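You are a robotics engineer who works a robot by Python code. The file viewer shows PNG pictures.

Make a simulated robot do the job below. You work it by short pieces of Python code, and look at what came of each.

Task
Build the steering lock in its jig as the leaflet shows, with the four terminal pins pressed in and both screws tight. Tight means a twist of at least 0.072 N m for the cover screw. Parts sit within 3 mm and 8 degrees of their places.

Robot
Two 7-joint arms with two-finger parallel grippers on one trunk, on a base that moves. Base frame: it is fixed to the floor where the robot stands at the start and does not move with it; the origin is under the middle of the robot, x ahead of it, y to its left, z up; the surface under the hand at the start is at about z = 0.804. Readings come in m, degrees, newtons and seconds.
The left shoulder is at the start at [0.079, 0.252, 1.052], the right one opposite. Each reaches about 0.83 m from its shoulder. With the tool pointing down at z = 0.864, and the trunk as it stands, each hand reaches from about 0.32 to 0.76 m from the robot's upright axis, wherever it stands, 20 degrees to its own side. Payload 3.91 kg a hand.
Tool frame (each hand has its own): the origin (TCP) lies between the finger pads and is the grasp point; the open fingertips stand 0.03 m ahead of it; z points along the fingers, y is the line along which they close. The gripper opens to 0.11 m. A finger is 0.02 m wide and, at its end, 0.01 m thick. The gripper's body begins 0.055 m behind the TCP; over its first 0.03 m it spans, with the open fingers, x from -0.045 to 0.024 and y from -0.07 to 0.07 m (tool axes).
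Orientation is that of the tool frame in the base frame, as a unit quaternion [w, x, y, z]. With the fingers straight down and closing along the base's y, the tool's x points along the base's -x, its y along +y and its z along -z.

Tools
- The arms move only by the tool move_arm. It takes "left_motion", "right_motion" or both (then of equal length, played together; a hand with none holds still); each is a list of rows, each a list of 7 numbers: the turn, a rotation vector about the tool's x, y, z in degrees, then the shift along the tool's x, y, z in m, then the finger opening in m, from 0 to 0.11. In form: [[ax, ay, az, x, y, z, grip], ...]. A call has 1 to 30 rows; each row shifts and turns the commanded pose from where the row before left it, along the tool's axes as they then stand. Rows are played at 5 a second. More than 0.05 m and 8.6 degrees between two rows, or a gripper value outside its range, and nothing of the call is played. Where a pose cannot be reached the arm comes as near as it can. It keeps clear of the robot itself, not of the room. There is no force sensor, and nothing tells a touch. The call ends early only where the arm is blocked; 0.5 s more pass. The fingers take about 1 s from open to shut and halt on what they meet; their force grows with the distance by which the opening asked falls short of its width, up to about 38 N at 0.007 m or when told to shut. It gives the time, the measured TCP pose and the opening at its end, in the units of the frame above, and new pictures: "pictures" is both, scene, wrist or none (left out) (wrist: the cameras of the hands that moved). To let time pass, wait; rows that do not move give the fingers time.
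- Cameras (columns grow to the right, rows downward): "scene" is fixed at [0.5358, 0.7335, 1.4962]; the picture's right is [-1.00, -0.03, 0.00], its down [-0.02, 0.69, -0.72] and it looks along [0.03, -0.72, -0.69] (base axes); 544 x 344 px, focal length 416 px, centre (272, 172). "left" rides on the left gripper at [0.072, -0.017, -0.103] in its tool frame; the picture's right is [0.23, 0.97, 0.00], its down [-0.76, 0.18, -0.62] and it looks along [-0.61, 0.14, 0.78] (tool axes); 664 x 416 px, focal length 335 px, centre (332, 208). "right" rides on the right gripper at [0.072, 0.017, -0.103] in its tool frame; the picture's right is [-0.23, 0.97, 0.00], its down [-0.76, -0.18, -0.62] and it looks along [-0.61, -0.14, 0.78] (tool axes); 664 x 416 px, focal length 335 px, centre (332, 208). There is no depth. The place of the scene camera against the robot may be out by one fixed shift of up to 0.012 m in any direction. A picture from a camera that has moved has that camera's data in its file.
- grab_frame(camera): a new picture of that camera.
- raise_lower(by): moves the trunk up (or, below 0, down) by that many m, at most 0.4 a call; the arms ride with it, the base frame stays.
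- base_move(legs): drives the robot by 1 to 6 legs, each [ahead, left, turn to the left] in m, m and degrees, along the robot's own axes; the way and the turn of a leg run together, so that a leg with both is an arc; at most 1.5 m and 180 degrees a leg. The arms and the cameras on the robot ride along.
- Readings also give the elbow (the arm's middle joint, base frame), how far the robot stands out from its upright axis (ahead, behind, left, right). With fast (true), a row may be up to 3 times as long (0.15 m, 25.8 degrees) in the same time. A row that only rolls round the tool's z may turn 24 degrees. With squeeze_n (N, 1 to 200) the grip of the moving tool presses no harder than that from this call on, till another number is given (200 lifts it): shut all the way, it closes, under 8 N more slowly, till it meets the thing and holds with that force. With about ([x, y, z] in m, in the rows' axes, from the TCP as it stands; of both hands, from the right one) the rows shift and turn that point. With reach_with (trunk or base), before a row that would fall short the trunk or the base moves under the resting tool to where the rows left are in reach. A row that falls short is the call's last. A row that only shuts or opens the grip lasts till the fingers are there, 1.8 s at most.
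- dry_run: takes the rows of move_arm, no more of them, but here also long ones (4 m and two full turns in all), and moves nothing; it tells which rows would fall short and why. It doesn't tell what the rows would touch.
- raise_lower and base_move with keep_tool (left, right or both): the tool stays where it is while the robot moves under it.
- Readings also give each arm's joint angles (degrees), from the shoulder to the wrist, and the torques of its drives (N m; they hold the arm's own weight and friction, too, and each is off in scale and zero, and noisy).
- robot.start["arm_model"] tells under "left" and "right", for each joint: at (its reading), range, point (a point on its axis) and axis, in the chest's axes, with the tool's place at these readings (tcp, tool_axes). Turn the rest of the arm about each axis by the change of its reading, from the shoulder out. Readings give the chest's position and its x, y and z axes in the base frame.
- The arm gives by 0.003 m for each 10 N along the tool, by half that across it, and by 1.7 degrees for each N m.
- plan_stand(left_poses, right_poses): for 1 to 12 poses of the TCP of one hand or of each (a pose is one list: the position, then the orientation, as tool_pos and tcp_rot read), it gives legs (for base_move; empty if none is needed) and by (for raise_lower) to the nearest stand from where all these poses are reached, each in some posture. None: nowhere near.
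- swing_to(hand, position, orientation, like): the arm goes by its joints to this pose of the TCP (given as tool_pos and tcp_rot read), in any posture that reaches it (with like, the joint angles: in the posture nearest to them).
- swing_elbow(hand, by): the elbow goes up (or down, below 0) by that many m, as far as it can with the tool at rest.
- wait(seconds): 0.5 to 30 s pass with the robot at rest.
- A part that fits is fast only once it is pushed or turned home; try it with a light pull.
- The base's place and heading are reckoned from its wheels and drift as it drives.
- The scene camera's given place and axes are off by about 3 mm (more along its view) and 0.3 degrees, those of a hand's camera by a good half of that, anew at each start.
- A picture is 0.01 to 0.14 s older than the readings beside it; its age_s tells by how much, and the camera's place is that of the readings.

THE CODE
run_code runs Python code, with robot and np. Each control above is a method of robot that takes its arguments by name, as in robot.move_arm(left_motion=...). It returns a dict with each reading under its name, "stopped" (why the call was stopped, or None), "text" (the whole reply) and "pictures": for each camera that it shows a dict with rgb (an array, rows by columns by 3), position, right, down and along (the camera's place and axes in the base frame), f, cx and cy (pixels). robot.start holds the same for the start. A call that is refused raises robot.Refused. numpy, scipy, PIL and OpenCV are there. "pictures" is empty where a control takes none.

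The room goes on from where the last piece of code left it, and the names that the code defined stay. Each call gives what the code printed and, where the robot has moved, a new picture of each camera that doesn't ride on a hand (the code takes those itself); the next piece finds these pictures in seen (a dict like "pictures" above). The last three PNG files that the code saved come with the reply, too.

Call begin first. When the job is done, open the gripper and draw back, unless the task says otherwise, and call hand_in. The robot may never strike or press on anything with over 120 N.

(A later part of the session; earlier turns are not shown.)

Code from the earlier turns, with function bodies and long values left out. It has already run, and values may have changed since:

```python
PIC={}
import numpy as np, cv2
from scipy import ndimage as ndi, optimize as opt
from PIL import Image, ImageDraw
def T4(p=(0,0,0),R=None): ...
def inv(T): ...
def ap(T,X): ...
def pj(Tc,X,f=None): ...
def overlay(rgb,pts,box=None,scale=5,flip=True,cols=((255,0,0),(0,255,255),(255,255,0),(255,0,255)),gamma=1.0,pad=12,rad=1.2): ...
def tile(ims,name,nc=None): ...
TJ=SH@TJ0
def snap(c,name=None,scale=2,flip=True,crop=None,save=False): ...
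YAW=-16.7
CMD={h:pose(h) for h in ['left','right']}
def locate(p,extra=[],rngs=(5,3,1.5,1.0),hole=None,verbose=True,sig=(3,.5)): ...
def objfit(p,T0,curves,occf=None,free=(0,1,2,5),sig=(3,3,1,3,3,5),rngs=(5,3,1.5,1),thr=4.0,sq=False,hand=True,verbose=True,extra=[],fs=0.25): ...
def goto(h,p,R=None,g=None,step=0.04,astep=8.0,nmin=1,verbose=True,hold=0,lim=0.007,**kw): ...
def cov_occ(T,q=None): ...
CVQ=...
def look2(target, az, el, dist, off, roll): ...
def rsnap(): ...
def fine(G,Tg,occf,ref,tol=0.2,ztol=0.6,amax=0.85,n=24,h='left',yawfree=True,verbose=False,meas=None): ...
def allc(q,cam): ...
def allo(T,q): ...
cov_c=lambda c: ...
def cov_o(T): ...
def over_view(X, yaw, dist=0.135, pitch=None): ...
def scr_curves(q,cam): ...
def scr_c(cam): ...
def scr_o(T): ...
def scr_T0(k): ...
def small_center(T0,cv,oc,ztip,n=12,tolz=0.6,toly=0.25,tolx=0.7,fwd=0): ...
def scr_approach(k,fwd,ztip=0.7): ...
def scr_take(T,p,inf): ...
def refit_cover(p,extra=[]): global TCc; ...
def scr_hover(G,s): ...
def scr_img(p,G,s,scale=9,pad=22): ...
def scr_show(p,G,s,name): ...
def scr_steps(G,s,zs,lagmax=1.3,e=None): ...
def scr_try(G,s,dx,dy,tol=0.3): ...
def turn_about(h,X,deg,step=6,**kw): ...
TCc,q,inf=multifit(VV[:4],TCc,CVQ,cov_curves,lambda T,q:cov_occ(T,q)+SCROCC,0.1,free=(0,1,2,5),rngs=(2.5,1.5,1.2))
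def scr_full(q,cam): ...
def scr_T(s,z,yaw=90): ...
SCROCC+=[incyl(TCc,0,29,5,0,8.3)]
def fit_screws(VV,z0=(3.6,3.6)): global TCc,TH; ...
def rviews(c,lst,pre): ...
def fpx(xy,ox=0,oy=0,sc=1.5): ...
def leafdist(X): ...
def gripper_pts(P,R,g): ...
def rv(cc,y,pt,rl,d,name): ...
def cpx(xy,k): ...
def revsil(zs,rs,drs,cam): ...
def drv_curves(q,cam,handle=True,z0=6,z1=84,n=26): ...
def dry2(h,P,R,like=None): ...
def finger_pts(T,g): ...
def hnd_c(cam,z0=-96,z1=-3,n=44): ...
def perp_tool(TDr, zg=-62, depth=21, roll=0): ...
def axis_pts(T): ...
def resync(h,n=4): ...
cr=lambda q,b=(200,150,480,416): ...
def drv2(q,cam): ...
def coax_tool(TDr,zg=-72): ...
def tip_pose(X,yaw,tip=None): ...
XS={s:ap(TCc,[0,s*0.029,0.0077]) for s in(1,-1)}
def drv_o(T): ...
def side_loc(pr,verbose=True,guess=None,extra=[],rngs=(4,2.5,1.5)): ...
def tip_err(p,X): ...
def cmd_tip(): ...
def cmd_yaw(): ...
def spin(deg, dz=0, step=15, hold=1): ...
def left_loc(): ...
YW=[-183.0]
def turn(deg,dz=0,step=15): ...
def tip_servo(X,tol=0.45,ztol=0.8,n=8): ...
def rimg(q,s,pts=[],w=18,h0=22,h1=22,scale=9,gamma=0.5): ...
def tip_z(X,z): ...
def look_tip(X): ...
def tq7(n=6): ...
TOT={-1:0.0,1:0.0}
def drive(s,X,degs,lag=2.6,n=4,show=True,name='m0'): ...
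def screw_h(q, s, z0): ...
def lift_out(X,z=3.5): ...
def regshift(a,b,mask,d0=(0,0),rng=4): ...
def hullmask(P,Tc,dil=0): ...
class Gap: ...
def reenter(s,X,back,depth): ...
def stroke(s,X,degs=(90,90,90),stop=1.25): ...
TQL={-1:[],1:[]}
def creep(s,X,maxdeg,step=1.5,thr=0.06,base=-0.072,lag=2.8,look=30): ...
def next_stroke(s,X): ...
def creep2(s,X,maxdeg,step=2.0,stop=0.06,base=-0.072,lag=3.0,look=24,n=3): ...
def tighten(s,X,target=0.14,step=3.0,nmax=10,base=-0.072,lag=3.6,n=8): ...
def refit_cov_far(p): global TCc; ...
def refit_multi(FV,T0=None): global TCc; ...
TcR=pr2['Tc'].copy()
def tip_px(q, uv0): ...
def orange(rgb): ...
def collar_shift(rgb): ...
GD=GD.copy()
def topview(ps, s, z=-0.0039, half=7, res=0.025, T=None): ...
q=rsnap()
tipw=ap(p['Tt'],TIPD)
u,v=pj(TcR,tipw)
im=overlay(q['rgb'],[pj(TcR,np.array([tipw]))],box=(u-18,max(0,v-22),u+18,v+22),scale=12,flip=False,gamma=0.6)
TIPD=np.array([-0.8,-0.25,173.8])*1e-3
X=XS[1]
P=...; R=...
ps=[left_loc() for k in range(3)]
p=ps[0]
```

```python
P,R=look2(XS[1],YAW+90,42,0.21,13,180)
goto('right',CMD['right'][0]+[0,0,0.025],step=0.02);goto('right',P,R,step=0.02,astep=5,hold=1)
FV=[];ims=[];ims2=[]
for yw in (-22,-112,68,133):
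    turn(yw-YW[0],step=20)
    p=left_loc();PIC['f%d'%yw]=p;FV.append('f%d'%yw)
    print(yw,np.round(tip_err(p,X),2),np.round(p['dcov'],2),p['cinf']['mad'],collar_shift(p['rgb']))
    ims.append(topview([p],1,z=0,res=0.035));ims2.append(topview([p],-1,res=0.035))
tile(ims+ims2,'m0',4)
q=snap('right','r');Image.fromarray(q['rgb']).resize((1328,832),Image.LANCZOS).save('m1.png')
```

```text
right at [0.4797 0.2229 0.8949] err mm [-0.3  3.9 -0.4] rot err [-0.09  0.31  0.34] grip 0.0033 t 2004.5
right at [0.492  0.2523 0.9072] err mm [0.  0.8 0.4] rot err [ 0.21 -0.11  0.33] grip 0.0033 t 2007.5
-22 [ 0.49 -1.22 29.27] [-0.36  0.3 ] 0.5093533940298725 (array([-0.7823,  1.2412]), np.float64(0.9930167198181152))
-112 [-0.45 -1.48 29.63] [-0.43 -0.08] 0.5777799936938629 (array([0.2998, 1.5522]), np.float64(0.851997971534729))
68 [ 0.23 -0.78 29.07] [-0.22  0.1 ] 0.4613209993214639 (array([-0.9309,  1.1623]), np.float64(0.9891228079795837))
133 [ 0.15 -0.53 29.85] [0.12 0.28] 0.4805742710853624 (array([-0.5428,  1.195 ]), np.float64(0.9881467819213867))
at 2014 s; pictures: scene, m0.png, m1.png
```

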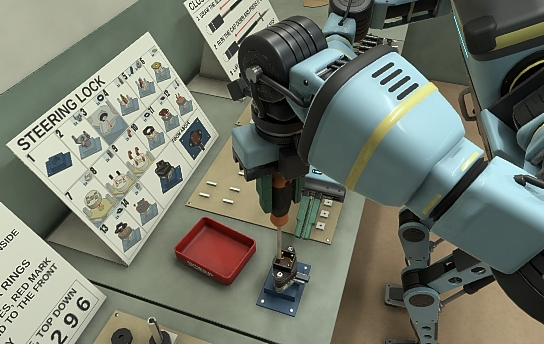

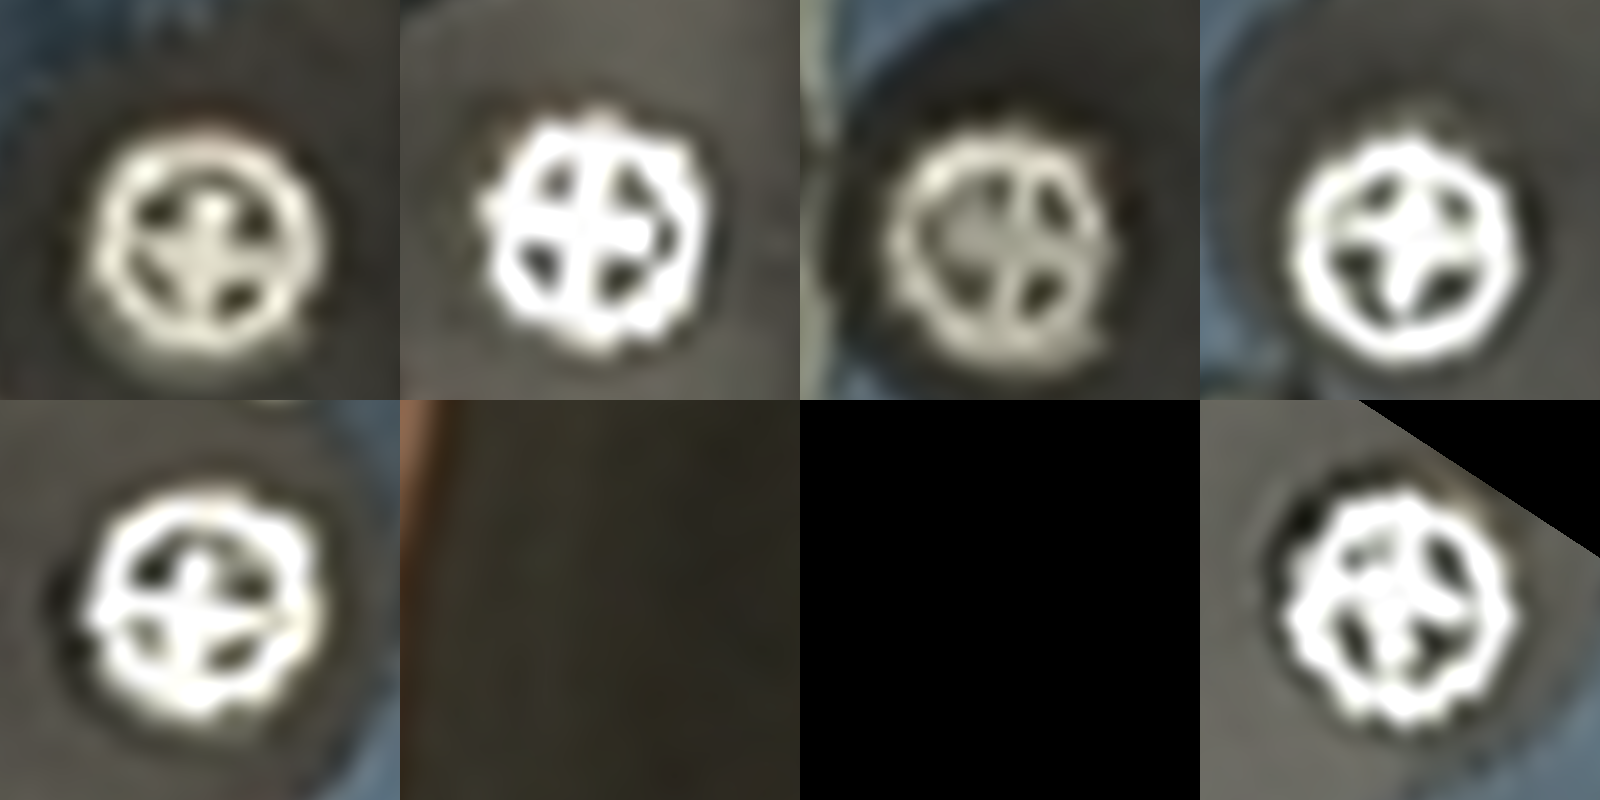

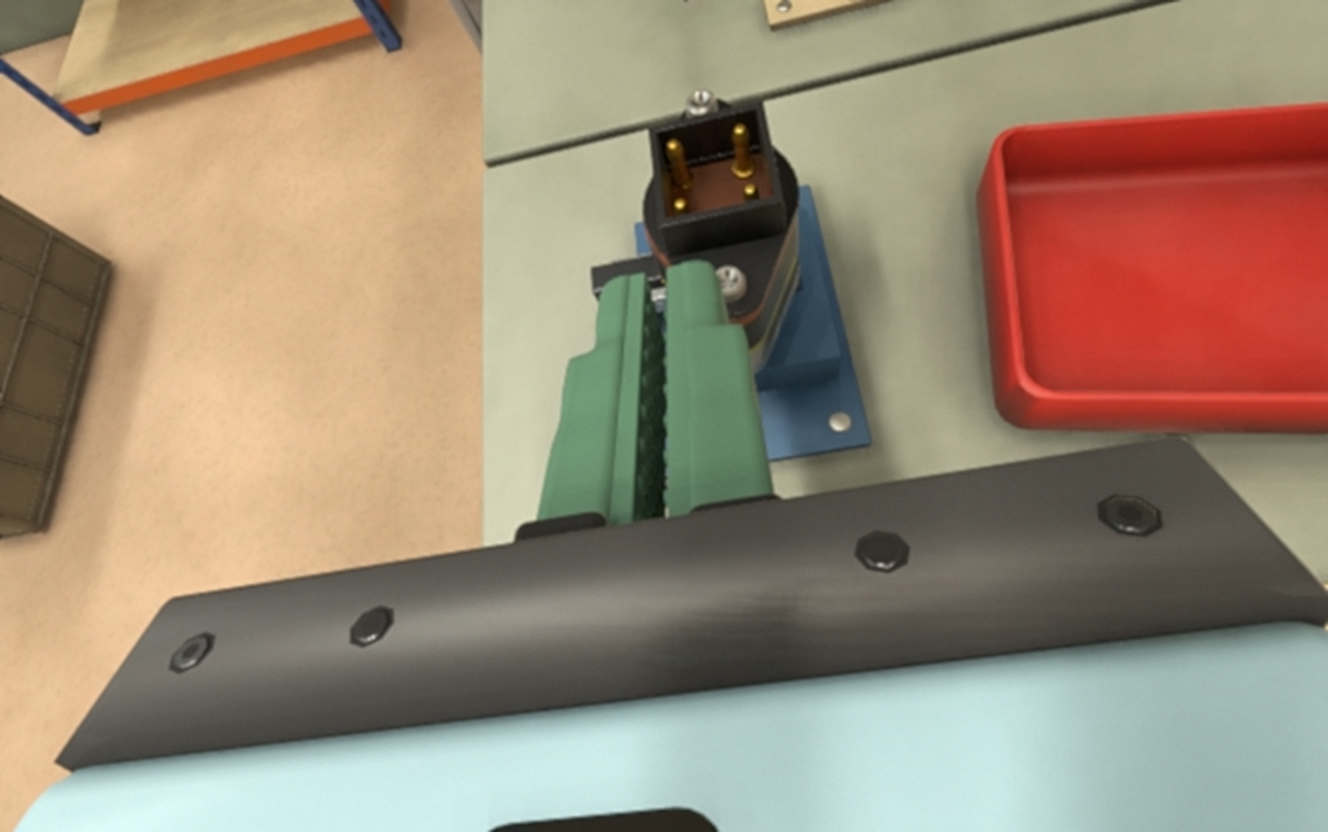

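```python
for k in FV:
    p=PIC[k];locate(p,extra=drv_o(p['Tt']@GD),rngs=(2,1.5,1),verbose=False,sig=(2,.3))
inf=refit_multi(FV)
X=XS[1]
ims=[]
for k in FV:
    p=PIC[k];locate(p,extra=drv_o(p['Tt']@GD),rngs=(2,1.5,1),verbose=False,sig=(2,.3))
    T,i2=objfit(p,TCc,cov_c,cov_occ,free=(0,1),sig=(1,1,1,1,1,1),extra=SCROCC+drv_o(p['Tt']@GD),rngs=(2,1.2))
    S=T4(TCc[:3,3]-T[:3,3]);p['Tc']=S@p['Tc'];ims.append(topview([p],1,z=0,res=0.035))
tile(ims,'m0',4)
q=snap('right','r');q=side_loc(q);TcR=q['Tc']
tile([rimg(q,1,[pj(TcR,np.array([XS[1]]))],scale=14)],'m1',1)
```

```text
fit n [149, 66, 88, 130] mad 0.34
cover in TJ [ 0.97  0.7  49.62  0.23  0.53 -0.79] [0.05 0.06 0.19 0.18 0.15 0.1 ]
objfit [-0.14  0.14] sd [0.04 0.05] n [149] mad 0.36
objfit [-0.03 -0.3 ] sd [0.06 0.07] n [68] mad 0.34
objfit [0.05 0.34] sd [0.04 0.06] n [88] mad 0.23
objfit [0.25 0.09] sd [0.04 0.05] n [130] mad 0.32
side [-0.44  1.34  0.51  1.   -0.23  0.37] [169] mad 0.40 [0.06 0.16 0.18 0.08 0.05 0.07]
at 2014 s; pictures: m0.png, m1.png
```

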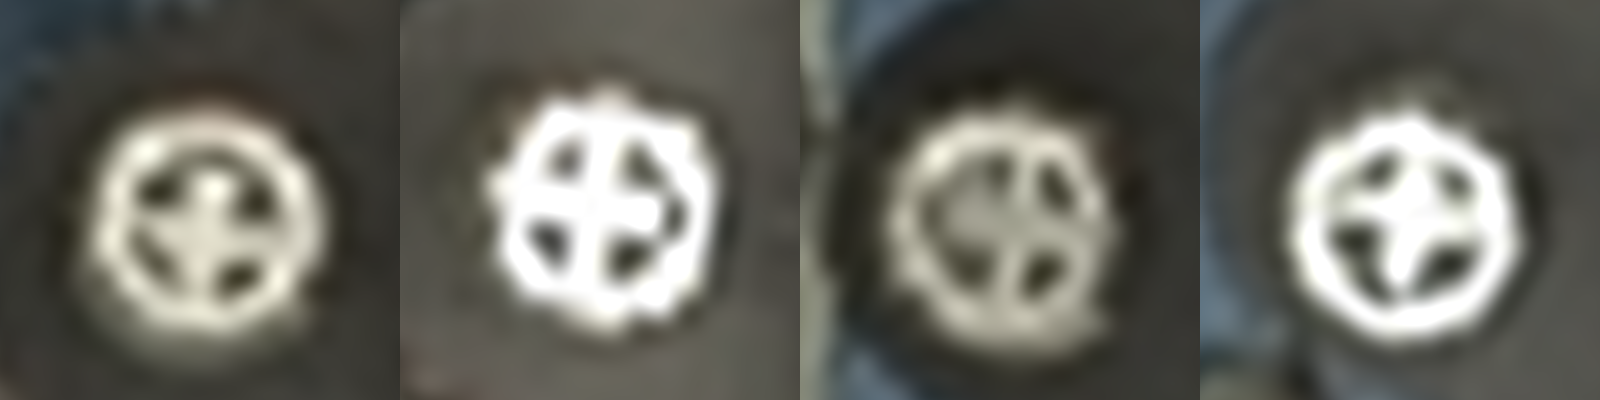

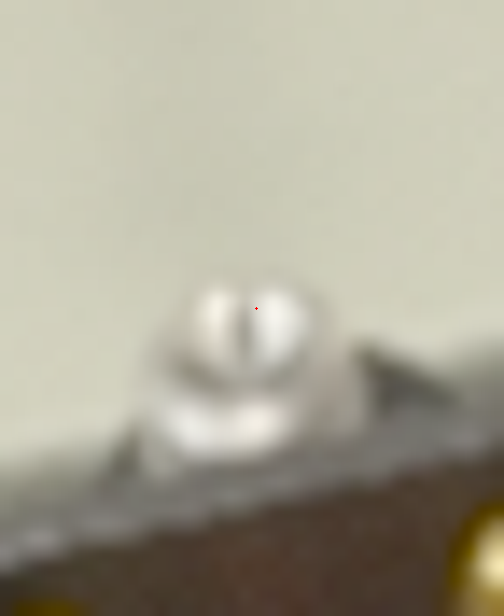

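```python
HOFF=np.array([-0.75,-0.2,0])*1e-3
XS[1]=ap(TCc,[0,0.029,0.0077])+TJ[:3,:3]@HOFF;X=XS[1]
turn(68-YW[0],step=20)
p,e=tip_servo(X+[0,0,0.014],tol=0.6,n=4)
p,e=tip_servo(X+[0,0,0.002],tol=0.4,n=6)
def both(p,s,z=0,scale=12):
    q=rsnap();tipw=ap(p['Tt'],TIPD);H=np.array([XS[s]+[0,0,z]])
    im1=rimg(q,s,[pj(TcR,np.array([tipw])),pj(TcR,H)],scale=scale,gamma=0.8)
    u,v=pj(p['Tc'],XS[s])
    im2=overlay(p['rgb'],[pj(p['Tc'],np.array([tipw])),pj(p['Tc'],H)],box=(u-18,v-22,u+18,v+22),scale=scale,flip=False,gamma=0.6)
    return [im1,im2]
tile(both(p,1),'m0',2);print(collar_shift(p['rgb']))
```

```text
tip servo 2 [0.   0.47 0.39] cover [-0.15 -0.03]
 tip servo 3 [-0.2  -0.2   0.54] cover [0.01 0.22]
(array([-0.9573,  1.1321]), np.float64(0.9855779409408569))
at 2018 s; pictures: scene, m0.png
```

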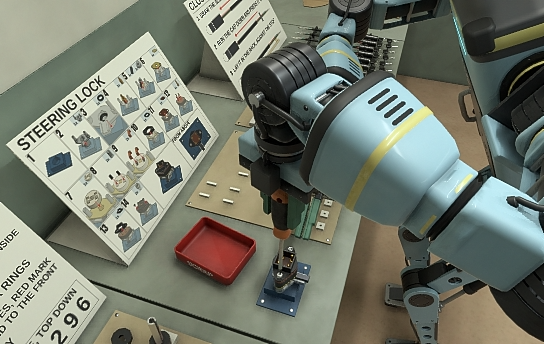

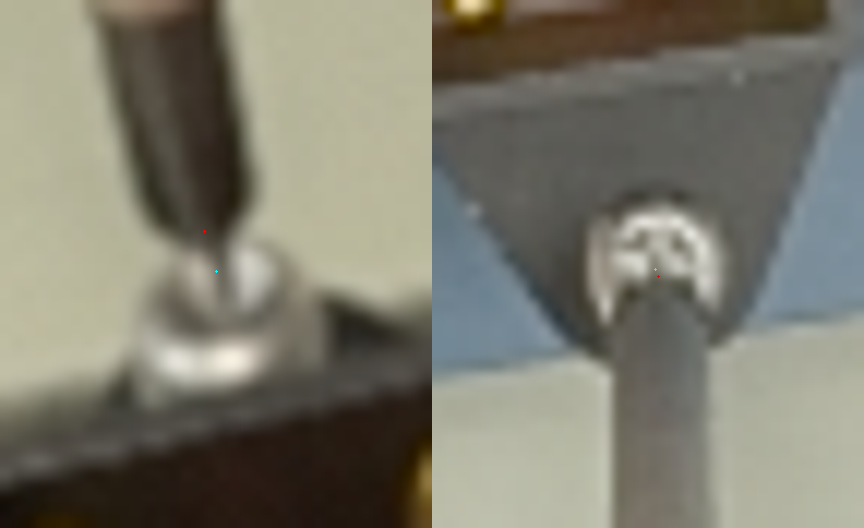

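```python
tip_z(X,-2.0);p,e=look_tip(X);print(np.round(e,2));a=rimg(rsnap(),1,scale=8,gamma=0.8)
tip_z(X,-5.5);p,e=look_tip(X);print(np.round(e,2),'cmd',(cmd_tip()[2]-X[2])*1e3,np.round(p['dcov'],2),collar_shift(p['rgb']));b=rimg(rsnap(),1,scale=8,gamma=0.8)
tile([a,b],'m1',2)
TOT[1]=-10.0
if e[2]<-2.3: drive(1,X,(45,45,45,45,45),n=3)
```

```text
[-0.16 -0.5  -1.85]
[-0.11 -0.02 -2.86] cmd -5.50000000000006 [-0.23  0.5 ] (array([-0.8982,  1.1417]), np.float64(0.985502302646637))
turned 35 yaw 23 tip [ 0.06 -0.11 -2.84] lag 2.7 tq7 -0.070 cover [0.46 0.23] j7 49.0
turned 80 yaw -22 tip [ 0.19 -0.05 -3.35] lag 2.1 tq7 -0.093 cover [0.07 0.22] j7 4.4
turned 125 yaw -67 tip [ 0.35 -0.22 -3.61] lag 1.9 tq7 -0.093 cover [-0.24  0.18] j7 -40.5
turned 170 yaw -112 tip [ 1.14 -0.91 -3.59] lag 1.9 tq7 -0.093 cover [-0.44  1.06] j7 -85.2
turned 215 yaw -157 tip [ 0.3  -0.06 -3.69] lag 1.8 tq7 -0.083 cover [-0.6   0.02] j7 -130.5
at 2032 s; pictures: scene, m1.png, m0.png
```

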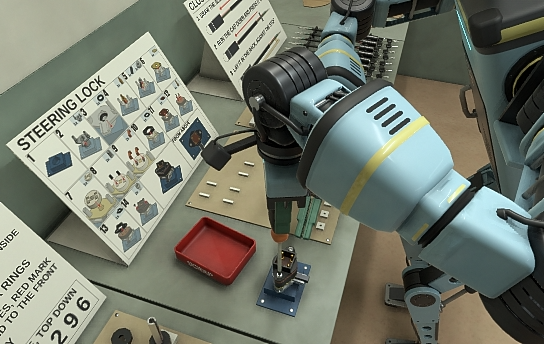

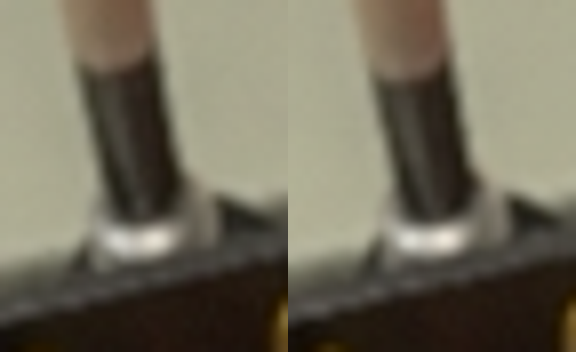

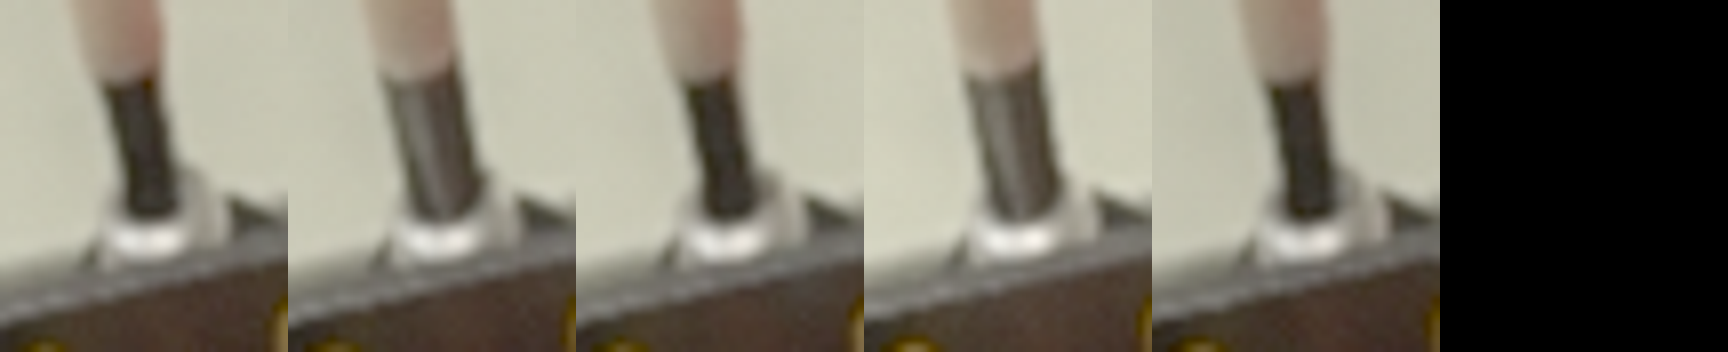

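```python
def cross_angle(im,res=0.035):
    A=np.asarray(im).astype(float).mean(2);n=A.shape[0];th=np.radians(np.arange(0,360,7.5));rs=np.array([1.3,1.6,1.9])/res;best=(0,)
    for dy in np.arange(-1.2,1.21,0.15):
        for dx in np.arange(-1.2,1.21,0.15):
            cy,cx=n/2+dy/res,n/2+dx/res
            v=ndi.map_coordinates(A,[cy-rs[:,None]*np.cos(th),cx-rs[:,None]*np.sin(th)],order=1).mean(0)
            c=(v*np.exp(4j*th)).mean()
            if abs(c)>best[0]:best=(abs(c),np.degrees(np.angle(c))/4,dx,dy)
    return best
def hz(s): return -max(0,min(TOT[s],1790))/360*0.8
CR=[]
def wind_back(s,X,to):
    turn(8);tip_z(X,hz(s)+1);tip_z(X,hz(s)+14);turn(to-YW[0],step=20)
    p=left_loc();im=topview([p],s,z=hz(s)*1e-3,res=0.035);b=cross_angle(im);q=rsnap()
    print('cross %.1f (amp %.0f) blade %.1f'%(b[1],b[0],(YW[0]+13+45)%90-45),'collar',collar_shift(p['rgb']),'cover',np.round(p['dcov'],2),p['cinf']['mad']);CR.append((TOT[s],b))
    return b,[im,rimg(q,s,scale=9,gamma=0.9)]
def enter(s,X):
    z=hz(s);tip_servo(X+[0,0,(z+2)*1e-3],tol=0.45,ztol=1.0,n=6)
    tip_z(X,z-2.0);tip_z(X,z-5.8);p,e=look_tip(X);print(' entered',np.round(e,2),'expected %.2f'%(z-2.9));return e[2]-(z-2.9)
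b,ims=wind_back(1,X,123);tile(ims,'m1',2)
if abs((b[1]-(YW[0]+13)+45)%90-45)<8:
    d=enter(1,X)
    if d<0.7: TOT[1]-=10;drive(1,X,(100,90,90),n=3,lag=2.9)
```

```text
cross 44.3 (amp 31) blade -44.0 collar (array([-0.5401,  1.0656]), np.float64(0.9879072904586792)) cover [ 0.54 -0.19] 0.4509783676047024
 tip servo 1 [ 0.38  0.25 -0.35] cover [ 0.46 -0.23]
 entered [ 0.38  0.17 -3.41] expected -3.38
turned 305 yaw 23 tip [ 0.25 -0.09 -3.56] lag 2.7 tq7 -0.093 cover [0.28 0.88] j7 49.9
turned 395 yaw -67 tip [ 0.29 -0.04 -3.93] lag 2.3 tq7 -0.067 cover [-0.42  0.11] j7 -39.8
turned 485 yaw -157 tip [ 0.33  0.06 -4.12] lag 2.2 tq7 -0.083 cover [-0.2  -0.04] j7 -130.1
at 2051 s; pictures: scene, m1.png, m0.png
```

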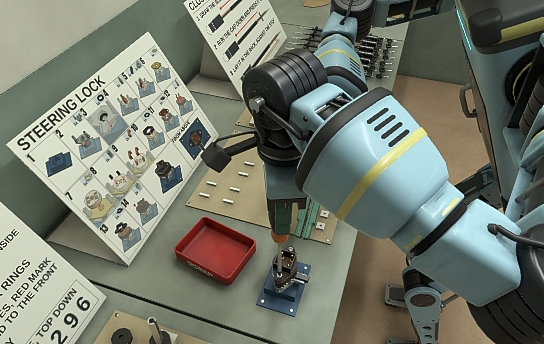

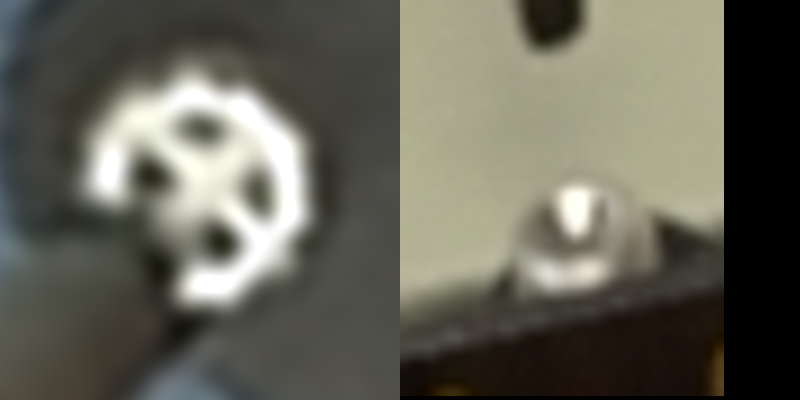

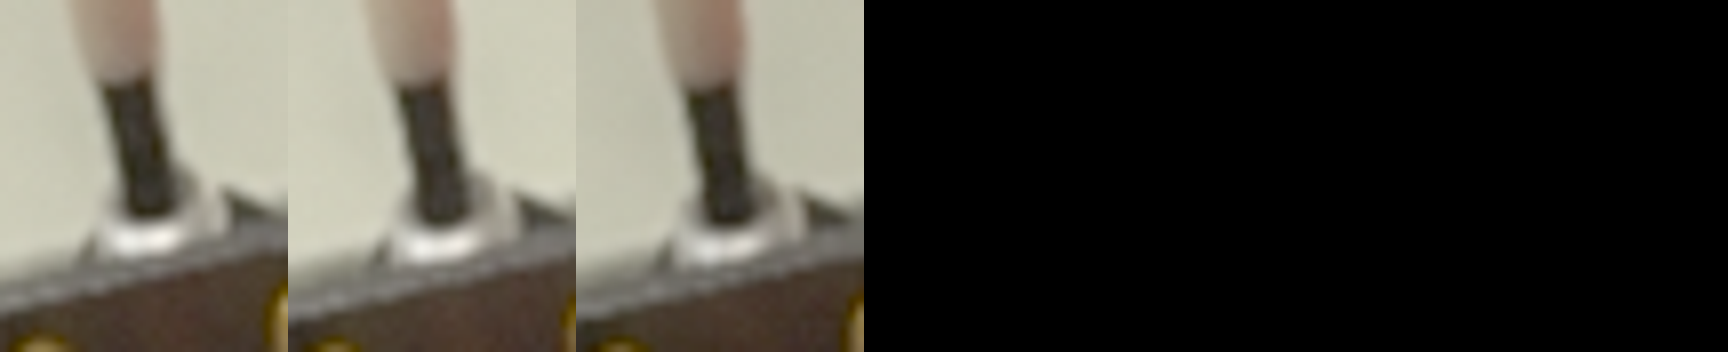

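```python
def strokeL(degs=(100,90,90),to=123):
    b,ims=wind_back(1,X,to)
    assert abs((b[1]-(YW[0]+13)+45)%90-45)<8
    d=enter(1,X);assert d<0.75
    TOT[1]-=10;drive(1,X,degs,n=3,lag=2.9,show=False)
    return ims
A=[]
try:
    for k in range(2):A+=strokeL()
finally: 
    if A: tile(A,'m0',4)
```

```text
cross 44.9 (amp 34) blade -44.0 collar (array([-0.4843,  1.1187]), np.float64(0.9890502095222473)) cover [ 0.19 -0.27] 0.42764096267019447
 tip servo 2 [-0.28 -0.09  0.31] cover [ 0.29 -0.28]
 entered [ 0.35  0.17 -4.03] expected -3.98
turned 575 yaw 23 tip [ 0.2  -0.18 -3.93] lag 2.9 tq7 -0.093 cover [0.65 0.24] j7 50.2
turned 665 yaw -67 tip [ 0.16 -0.08 -4.66] lag 2.2 tq7 -0.053 cover [-0.23  0.25] j7 -39.5
turned 755 yaw -157 tip [ 0.15  0.14 -4.99] lag 1.9 tq7 -0.077 cover [-0.25  0.66] j7 -130.2
cross -42.7 (amp 37) blade -44.0 collar (array([-0.4725,  1.196 ]), np.float64(0.9903156161308289)) cover [ 0.32 -0.32] 0.352967397082663
 tip servo 1 [ 0.43  0.12 -0.38] cover [ 0.28 -0.27]
 entered [ 0.39  0.18 -4.85] expected -4.58
turned 845 yaw 23 tip [ 0.08 -0.35 -4.5 ] lag 3.0 tq7 -0.077 cover [0.73 0.14] j7 50.5
turned 935 yaw -67 tip [ 0.24 -0.43 -5.31] lag 2.2 tq7 -0.127 cover [0.02 0.08] j7 -39.4
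turned 1025 yaw -157 tip [ 0.09  0.14 -5.37] lag 2.1 tq7 -0.063 cover [0.09 0.15] j7 -129.9
at 2090 s; pictures: scene, m0.png
```

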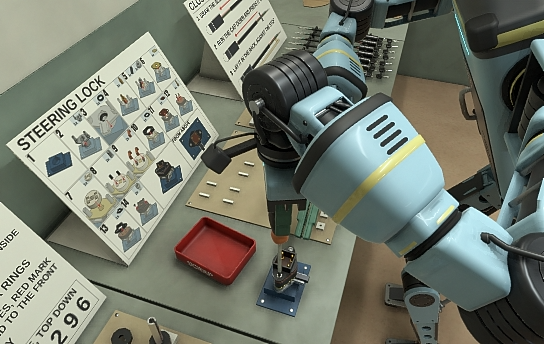

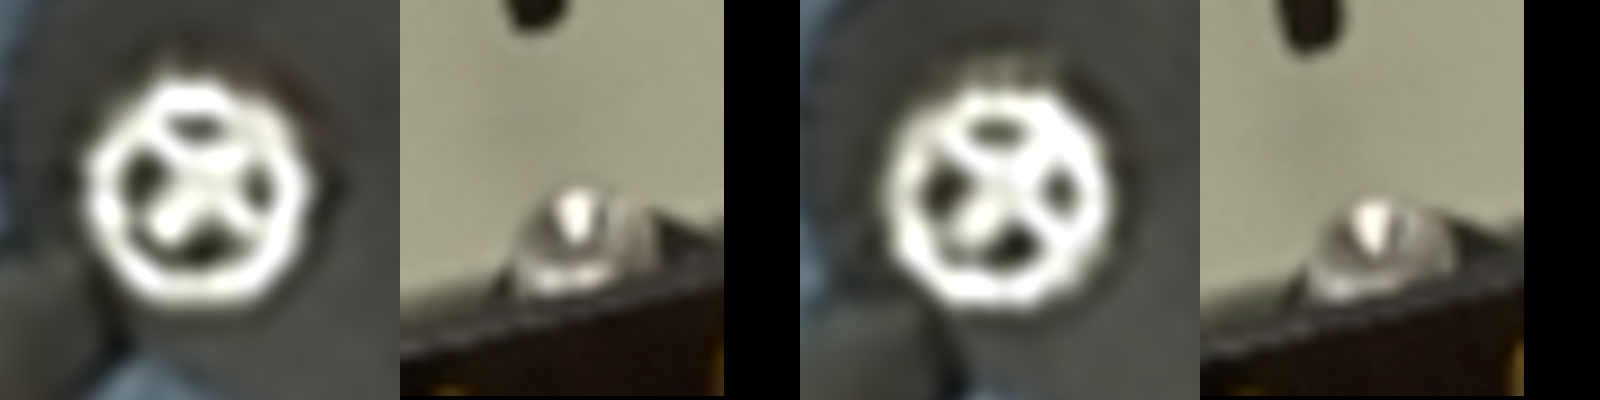

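```python
A=[]
try:
    A+=strokeL()
    A+=strokeL(degs=(55,45,45,45,45,45))
finally: 
    if A: tile(A,'m0',4)
```

```text
cross -41.3 (amp 25) blade -44.0 collar (array([-0.4651,  1.1498]), np.float64(0.9894888997077942)) cover [ 0.66 -0.48] 0.36384652252242455
 tip servo 5 [ 0.14  0.29 -0.61] cover [ 0.53 -0.43]
 entered [ 0.31  0.24 -5.3 ] expected -5.18
turned 1115 yaw 23 tip [ 0.65 -0.21 -5.1 ] lag 3.0 tq7 -0.043 cover [ 0.85 -0.02] j7 50.4
turned 1205 yaw -67 tip [ 0.49 -0.45 -5.58] lag 2.5 tq7 -0.077 cover [-0.18  0.01] j7 -40.1
turned 1295 yaw -157 tip [ 0.75  0.22 -5.78] lag 2.3 tq7 -0.073 cover [ 0.01 -0.29] j7 -130.0
cross -38.5 (amp 32) blade -44.0 collar (array([-0.4788,  1.182 ]), np.float64(0.9892877340316772)) cover [ 0.71 -0.19] 0.48268555670565183
 tip servo 1 [-0.29  0.19  0.12] cover [ 0.7  -0.25]
 entered [ 0.55  0.27 -5.96] expected -5.78
turned 1340 yaw 68 tip [ 0.62  0.22 -6.1 ] lag 2.6 tq7 -0.100 cover [1.22 0.16] j7 95.8
turned 1385 yaw 23 tip [ 0.65 -0.14 -5.59] lag 3.1 tq7 -0.073 cover [1.2  0.26] j7 50.8
turned 1430 yaw -22 tip [ 0.79 -0.3  -5.79] lag 2.9 tq7 -0.033 cover [0.27 0.08] j7 5.3
turned 1475 yaw -67 tip [ 0.7  -0.46 -6.22] lag 2.5 tq7 -0.053 cover [0.09 0.17] j7 -40.0
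turned 1520 yaw -112 tip [ 1.49 -1.11 -6.29] lag 2.4 tq7 -0.037 cover [-0.08  1.36] j7 -85.4
turned 1565 yaw -157 tip [ 0.97  0.16 -6.42] lag 2.3 tq7 -0.037 cover [ 0.17 -0.06] j7 -129.9
at 2135 s; pictures: scene, m0.png
```

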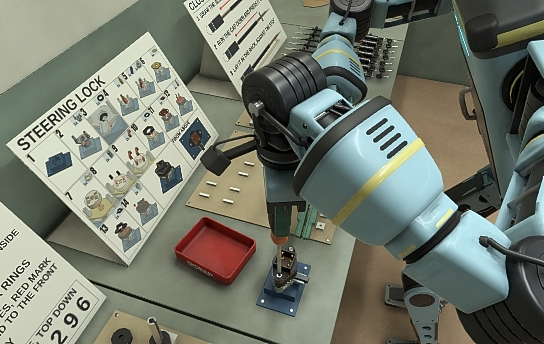

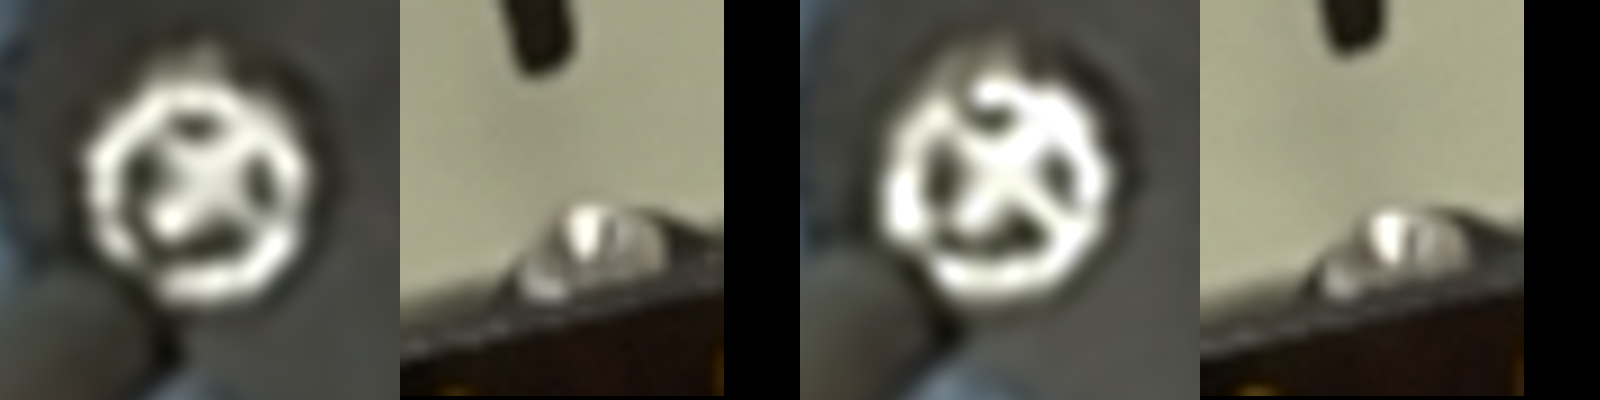

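```python
def wind_refit(s,to):
    global X
    turn(8);tip_z(X,hz(s)+1);tip_z(X,hz(s)+26);FV=[]
    for yw in [y for y in (-112,-22,68) if y>YW[0] and y<to-20]+[to]:
        turn(yw-YW[0],step=20);p=snap('left','g%d'%yw);locate(p,extra=drv_o(p['Tt']@GD),rngs=(5,3,1.5,1),verbose=False,sig=(2,.3));FV.append('g%d'%yw)
    z0=XS[1][2];refit_multi(FV);XS[1]=XS[1]+TJ[:3,:3]@HOFF;print('dz',(XS[1][2]-z0)*1e3);XS[1][2]=z0;X=XS[s];ims=[]
    for k in FV:
        p=PIC[k];locate(p,extra=drv_o(p['Tt']@GD),rngs=(2,1.5,1),verbose=False,sig=(2,.3))
        T,i2=objfit(p,TCc,cov_c,cov_occ,free=(0,1),sig=(1,1,1,1,1,1),extra=SCROCC+drv_o(p['Tt']@GD),rngs=(2,1.2),verbose=False)
        S=T4(TCc[:3,3]-T[:3,3]);p['Tc']=S@p['Tc'];ims.append(topview([p],s,z=hz(s)*1e-3,res=0.035));print(k,np.round(cross_angle(ims[-1]),1),np.round(i2['mad'],2))
    print('blade',(YW[0]+13+45)%90-45,collar_shift(p['rgb']))
    return ims
ims=wind_refit(1,123);tile(ims+[rimg(rsnap(),1,scale=9,gamma=0.9)],'m0',5)
```

```text
fit n [66, 148, 88, 116] mad 0.33
cover in TJ [ 1.74  0.62 49.    0.45  0.75 -2.43] [0.05 0.06 0.19 0.19 0.15 0.1 ]
dz -0.5240943248178143
g-112 [ 31.6 -38.6  -0.8  -0.5] 0.41
g-22 [ 20.6 -39.9  -0.    0.6] 0.3
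g68 [ 16.2 -37.4   0.3   0.3] 0.27
g123 [ 32.  -38.5   0.3  -0.5] 0.43
blade -44.0 (array([-0.4771,  1.1982]), np.float64(0.9891592264175415))
at 2144 s; pictures: scene, m0.png
```

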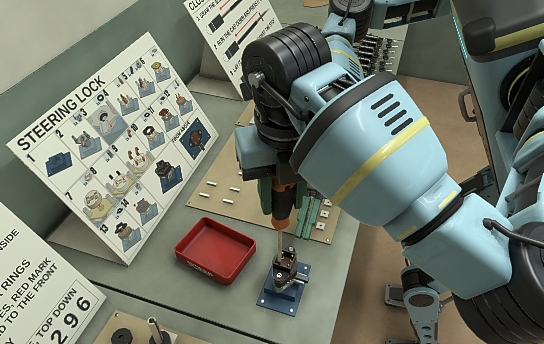

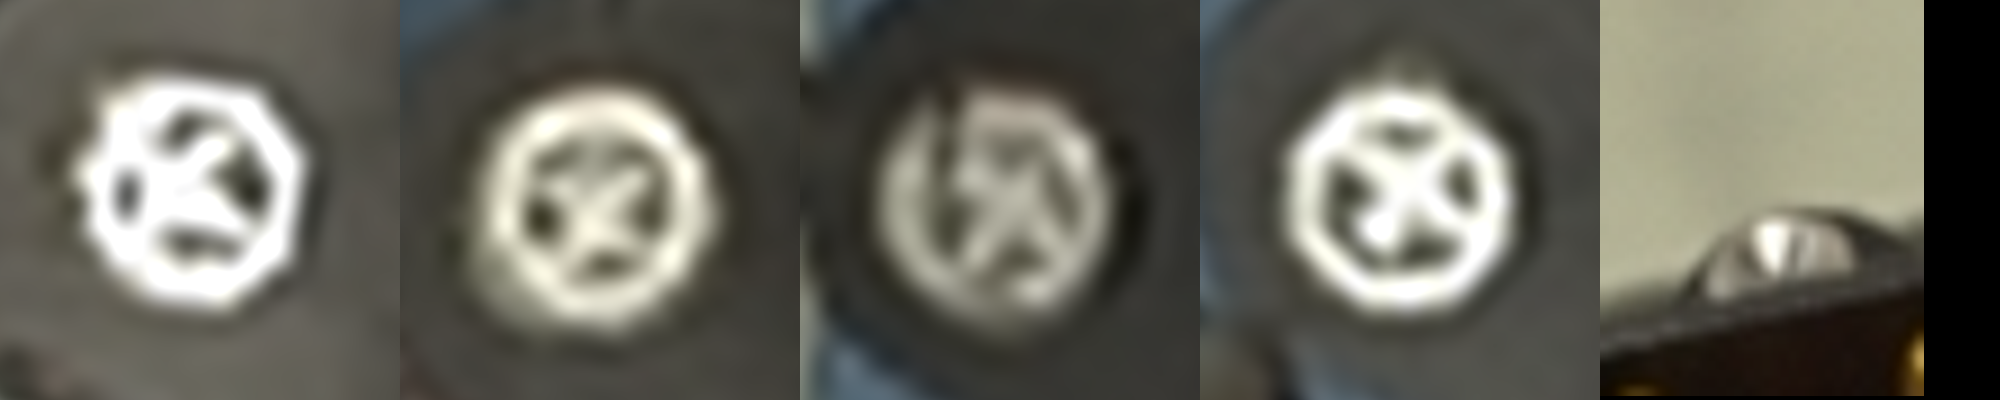

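```python
turn(5);tip_servo(X+[0,0,0.010],tol=0.8,ztol=1.0,n=3)
d=enter(1,X);assert d<0.75
TOT[1]-=13
def creep3(s,X,total,step,n=4,stop=0.06,base=-0.07,lag=3.0,look=3):
    done=0;k=0
    while done<total-1e-6:
        d=min(step,total-done);r=spin(-d,0,9,hold=0);YW[0]-=d;TOT[s]+=d;done+=d;k+=1
        t=base-tq7(n)
        if t>stop: t=(t*n+(base-tq7(9))*9)/(n+9)
        TQL[s].append((TOT[s],t));msg='turned %.0f yaw %.0f twist %.3f'%(TOT[s],YW[0],t)
        if k%look==0 or t>stop:
            p,e=look_tip(X);cz=(cmd_tip()[2]-X[2])*1e3;msg+=' tip %s lag %.1f cover %s collar %s'%(np.round(e,2),e[2]-cz,np.round(p['dcov'],2),np.round(np.r_[collar_shift(p['rgb'])[0],collar_shift(p['rgb'])[1]],2))
            if abs(e[2]-cz-lag)>0.9: tip_z(X,e[2]-lag)
        print(msg)
        if t>stop:return True
    return False
TQL[1]=[]
print(creep3(1,X,150,15))
tile([rimg(rsnap(),1,scale=9,gamma=0.9)],'m0',1)
```

```text
tip servo 1 [0.58 0.5  0.48] cover [-0.07  0.13]
 tip servo 1 [0.03 0.23 0.44] cover [-0.08  0.08]
 entered [-0.1   0.17 -6.61] expected -6.38
turned 1567 yaw 113 twist 0.035
turned 1582 yaw 98 twist 0.027
turned 1597 yaw 83 twist -0.023 tip [-0.09 -0.02 -6.38] lag 2.9 cover [-0.04  0.22] collar [-0.93  1.25  0.99]
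turned 1612 yaw 68 twist 0.015
turned 1627 yaw 53 twist 0.015
turned 1642 yaw 38 twist -0.013 tip [-0.33 -0.41 -6.63] lag 2.7 cover [-0.38  0.85] collar [-0.73  1.42  0.99]
turned 1657 yaw 23 twist 0.012
turned 1672 yaw 8 twist 0.038
turned 1687 yaw -7 twist 0.022 tip [-0.71 -0.22 -6.48] lag 2.8 cover [0.33 0.15] collar [-0.66  1.46  0.99]
turned 1702 yaw -22 twist 0.020
False
at 2171 s; pictures: scene, m0.png
```

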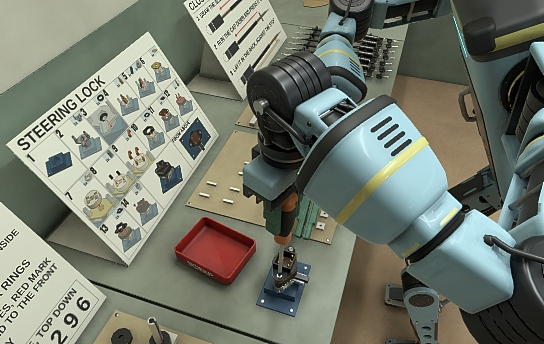

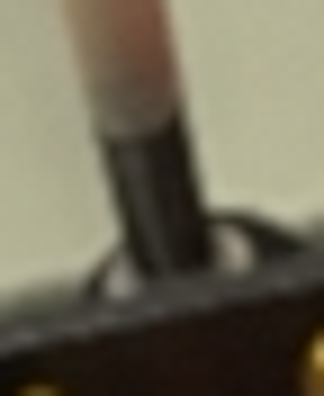

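```python
b,ims=wind_back(1,X,81);tile(ims,'m1',2)
assert abs((b[1]-(YW[0]+13)+45)%90-45)<8
d=enter(1,X);assert d<0.75
TOT[1]-=13
print(creep3(1,X,180,12,stop=0.065))
tile([rimg(rsnap(),1,scale=9,gamma=0.9)],'m0',1)
```

```text
cross -1.5 (amp 18) blade 4.0 collar (array([-0.9361,  1.3233]), np.float64(0.9856889247894287)) cover [-0.04 -0.05] 0.26159917218091283
 tip servo 3 [-0.01  0.51 -0.51] cover [0.13 0.08]
 entered [ 0.05 -0.31 -6.12] expected -6.68
turned 1701 yaw 69 twist -0.013
turned 1713 yaw 57 twist -0.003
turned 1725 yaw 45 twist 0.005 tip [-0.25 -0.37 -6.83] lag 2.8 cover [0.15 0.61] collar [-0.68  1.42  0.99]
turned 1737 yaw 33 twist 0.042
turned 1749 yaw 21 twist 0.015
turned 1761 yaw 9 twist 0.020 tip [-0.6  -0.27 -6.24] lag 3.3 cover [0.14 0.29] collar [-0.69  1.52  0.99]
turned 1773 yaw -3 twist 0.048
turned 1785 yaw -15 twist 0.035
turned 1797 yaw -27 twist 0.047 tip [-0.61  0.11 -6.79] lag 2.8 cover [-0.11  0.1 ] collar [-0.74  1.54  0.99]
turned 1809 yaw -39 twist 0.060
turned 1821 yaw -51 twist 0.078 tip [-0.56  0.   -7.04] lag 2.5 cover [-0.22  0.35] collar [-2.36  1.58  0.86]
True
at 2209 s; pictures: scene, m1.png, m0.png
```

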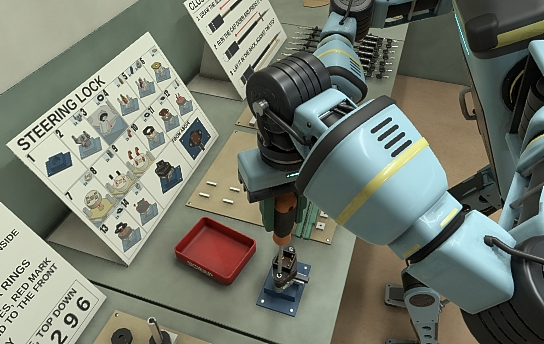

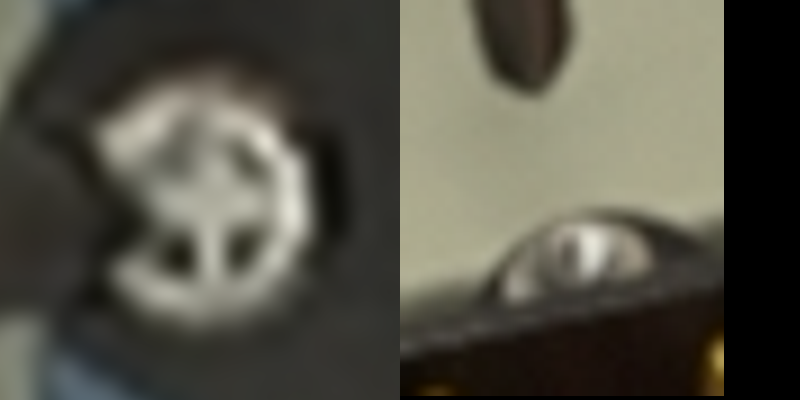

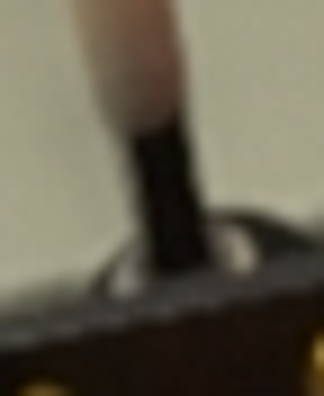

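```python
m,p=tighten(1,X,target=0.125,step=6.0,nmax=7,base=-0.07,lag=3.2,n=10)
print('static twist %.3f'%(-0.07-tq7(16)))
print(collar_shift(p['rgb']));tile([rimg(rsnap(),1,scale=9,gamma=0.9)],'m0',1)
```

```text
[-0.55 -0.01 -7.1 ]
turned 1827.0 first 0.15 mean 0.096 j7 -29.7 z read -5.0
turned 1833.0 first 0.17 mean 0.087 j7 -35.5 z read -5.0
turned 1839.0 first 0.13 mean 0.087 j7 -41.6 z read -5.7
turned 1845.0 first 0.18 mean 0.088 j7 -47.5 z read -6.6
turned 1851.0 first 0.20 mean 0.110 j7 -53.2 z read -6.5
turned 1857.0 first 0.15 mean 0.108 j7 -59.5 z read -6.5
turned 1863.0 first 0.18 mean 0.123 j7 -65.7 z read -6.5
[-0.82  0.73 -7.38] [ 0.61 -0.38]
static twist 0.092
(array([-0.8331,  1.8209]), np.float64(0.9075283408164978))
at 2253 s; pictures: scene, m0.png
```

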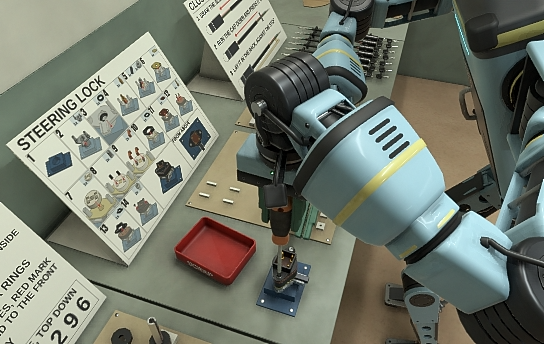

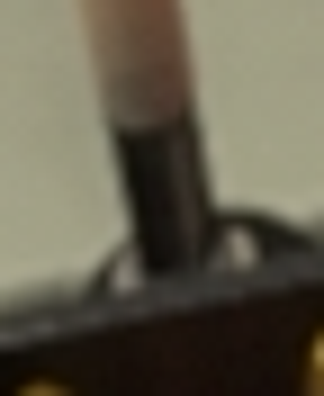

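```python
m,p=tighten(1,X,target=0.15,step=6.0,nmax=3,base=-0.07,lag=3.4,n=8)
print('static twist %.3f'%(-0.07-tq7(20)))
print(collar_shift(p['rgb']),YW);tile([rimg(rsnap(),1,scale=9,gamma=0.9)],'m0',1)
```

```text
[-0.86  0.08 -7.42]
turned 1869.0 first 0.22 mean 0.165 j7 -71.4 z read -6.5
[-0.8   0.75 -7.49] [ 0.53 -0.54]
static twist 0.088
(array([-0.0242,  1.9387]), np.float64(0.8487041592597961)) [-99.0]
at 2267 s; pictures: scene, m0.png
```

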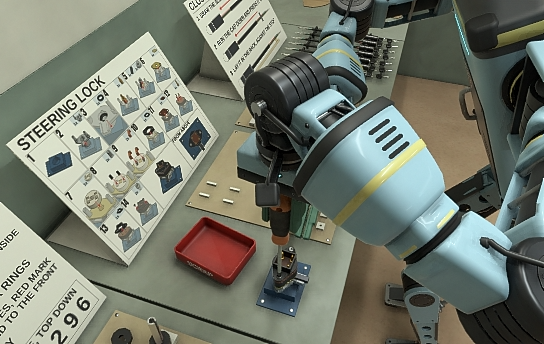

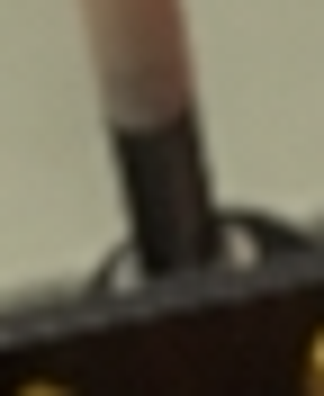

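```python
ims=wind_refit(1,68)
p=PIC['g-22'];im=topview([p],-1,res=0.035);print('right cross',cross_angle(im))
tile(ims+[im,rimg(rsnap(),1,scale=9,gamma=0.9)],'m0',5)
```

```text
fit n [148, 86] mad 0.28
cover in TJ [ 1.33  1.08 49.79  0.27  0.54 -1.55] [0.08 0.08 0.28 0.26 0.18 0.13]
dz 0.18173941206500732
g-22 [24.4 12.5  0.3  0.4] 0.3
g68 [19.3 12.1  0.4  0.1] 0.25
blade -9.0 (array([-0.4312,  1.1106]), np.float64(0.9894992113113403))
right cross (np.float64(32.755592646755076), np.float64(-7.7174964197084), np.float64(-6.661338147750939e-16), np.float64(1.1999999999999986))
at 2274 s; pictures: scene, m0.png
```

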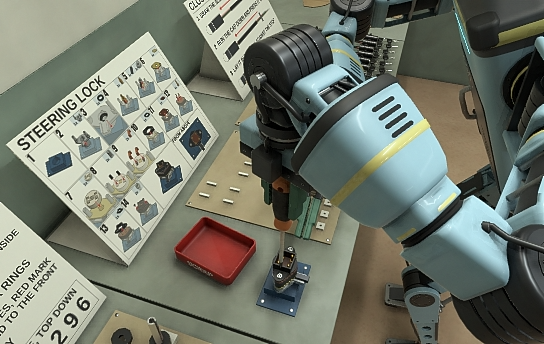

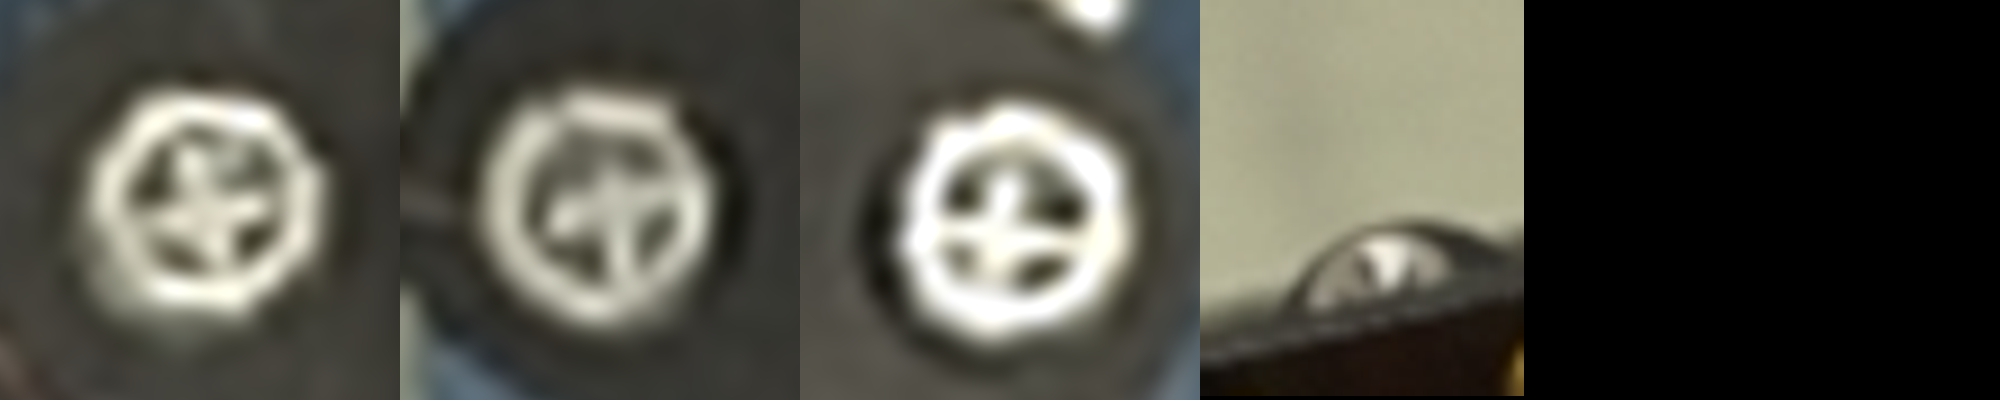

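```python
P,R=look2(XS[-1],YAW+90,22,0.185,16,180)
goto('right',P+[0,0,0.025],R,step=0.02,astep=5);goto('right',P,R,step=0.02,hold=1)
tip_z(X,28);turn(-21-YW[0],step=20)
XS[-1]=ap(TCc,[0,-0.029,0.0077])+TJ[:3,:3]@np.array([-0.6,0,0])*1e-3;X=XS[-1]
P,R=tip_pose(X+[0,0,0.028],YAW+YW[0]);goto('left',P,R,step=0.02)
p,e=tip_servo(X+[0,0,0.014],tol=0.8,n=3)
im=topview([p],-1,res=0.035);print(cross_angle(im))
p,e=tip_servo(X+[0,0,-0.0015],tol=0.4,n=6)
q=snap('right','r');q=side_loc(q);TcR=q['Tc']
tile(both(p,-1,z=-0.004)+[im],'m0',3);print(collar_shift(p['rgb']))
```

```text
right at [0.4802 0.2218 0.8897] err mm [-0.7  1.3 -0.8] rot err [-0.02  0.06  0.11] grip 0.0033 t 2275.7
right at [0.4799 0.224  0.8656] err mm [-1.   3.5  0.1] rot err [-0.02  0.06  0.11] grip 0.0033 t 2276.6
left at [0.5138 0.2913 1.0821] err mm [-4.3  1.5  1.7] rot err [-0.15 -0.43 -0.  ] grip 0.033 t 2280.1
 tip servo 1 [ 0.62 -0.25  0.68] cover [ 0.24 -0.5 ]
(np.float64(31.519333444279475), np.float64(-8.280537874029497), np.float64(-6.661338147750939e-16), np.float64(0.599999999999999))
 tip servo 5 [ 0.66 -0.18  0.23] cover [-0.07 -0.33]
side [-2.81 -5.69  2.19  2.17 -0.27  0.85] [159] mad 0.47 [0.1  0.32 0.13 0.17 0.07 0.09]
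(array([-0.1665,  1.3725]), np.float64(0.9933997988700867))
at 2284 s; pictures: scene, m0.png
```

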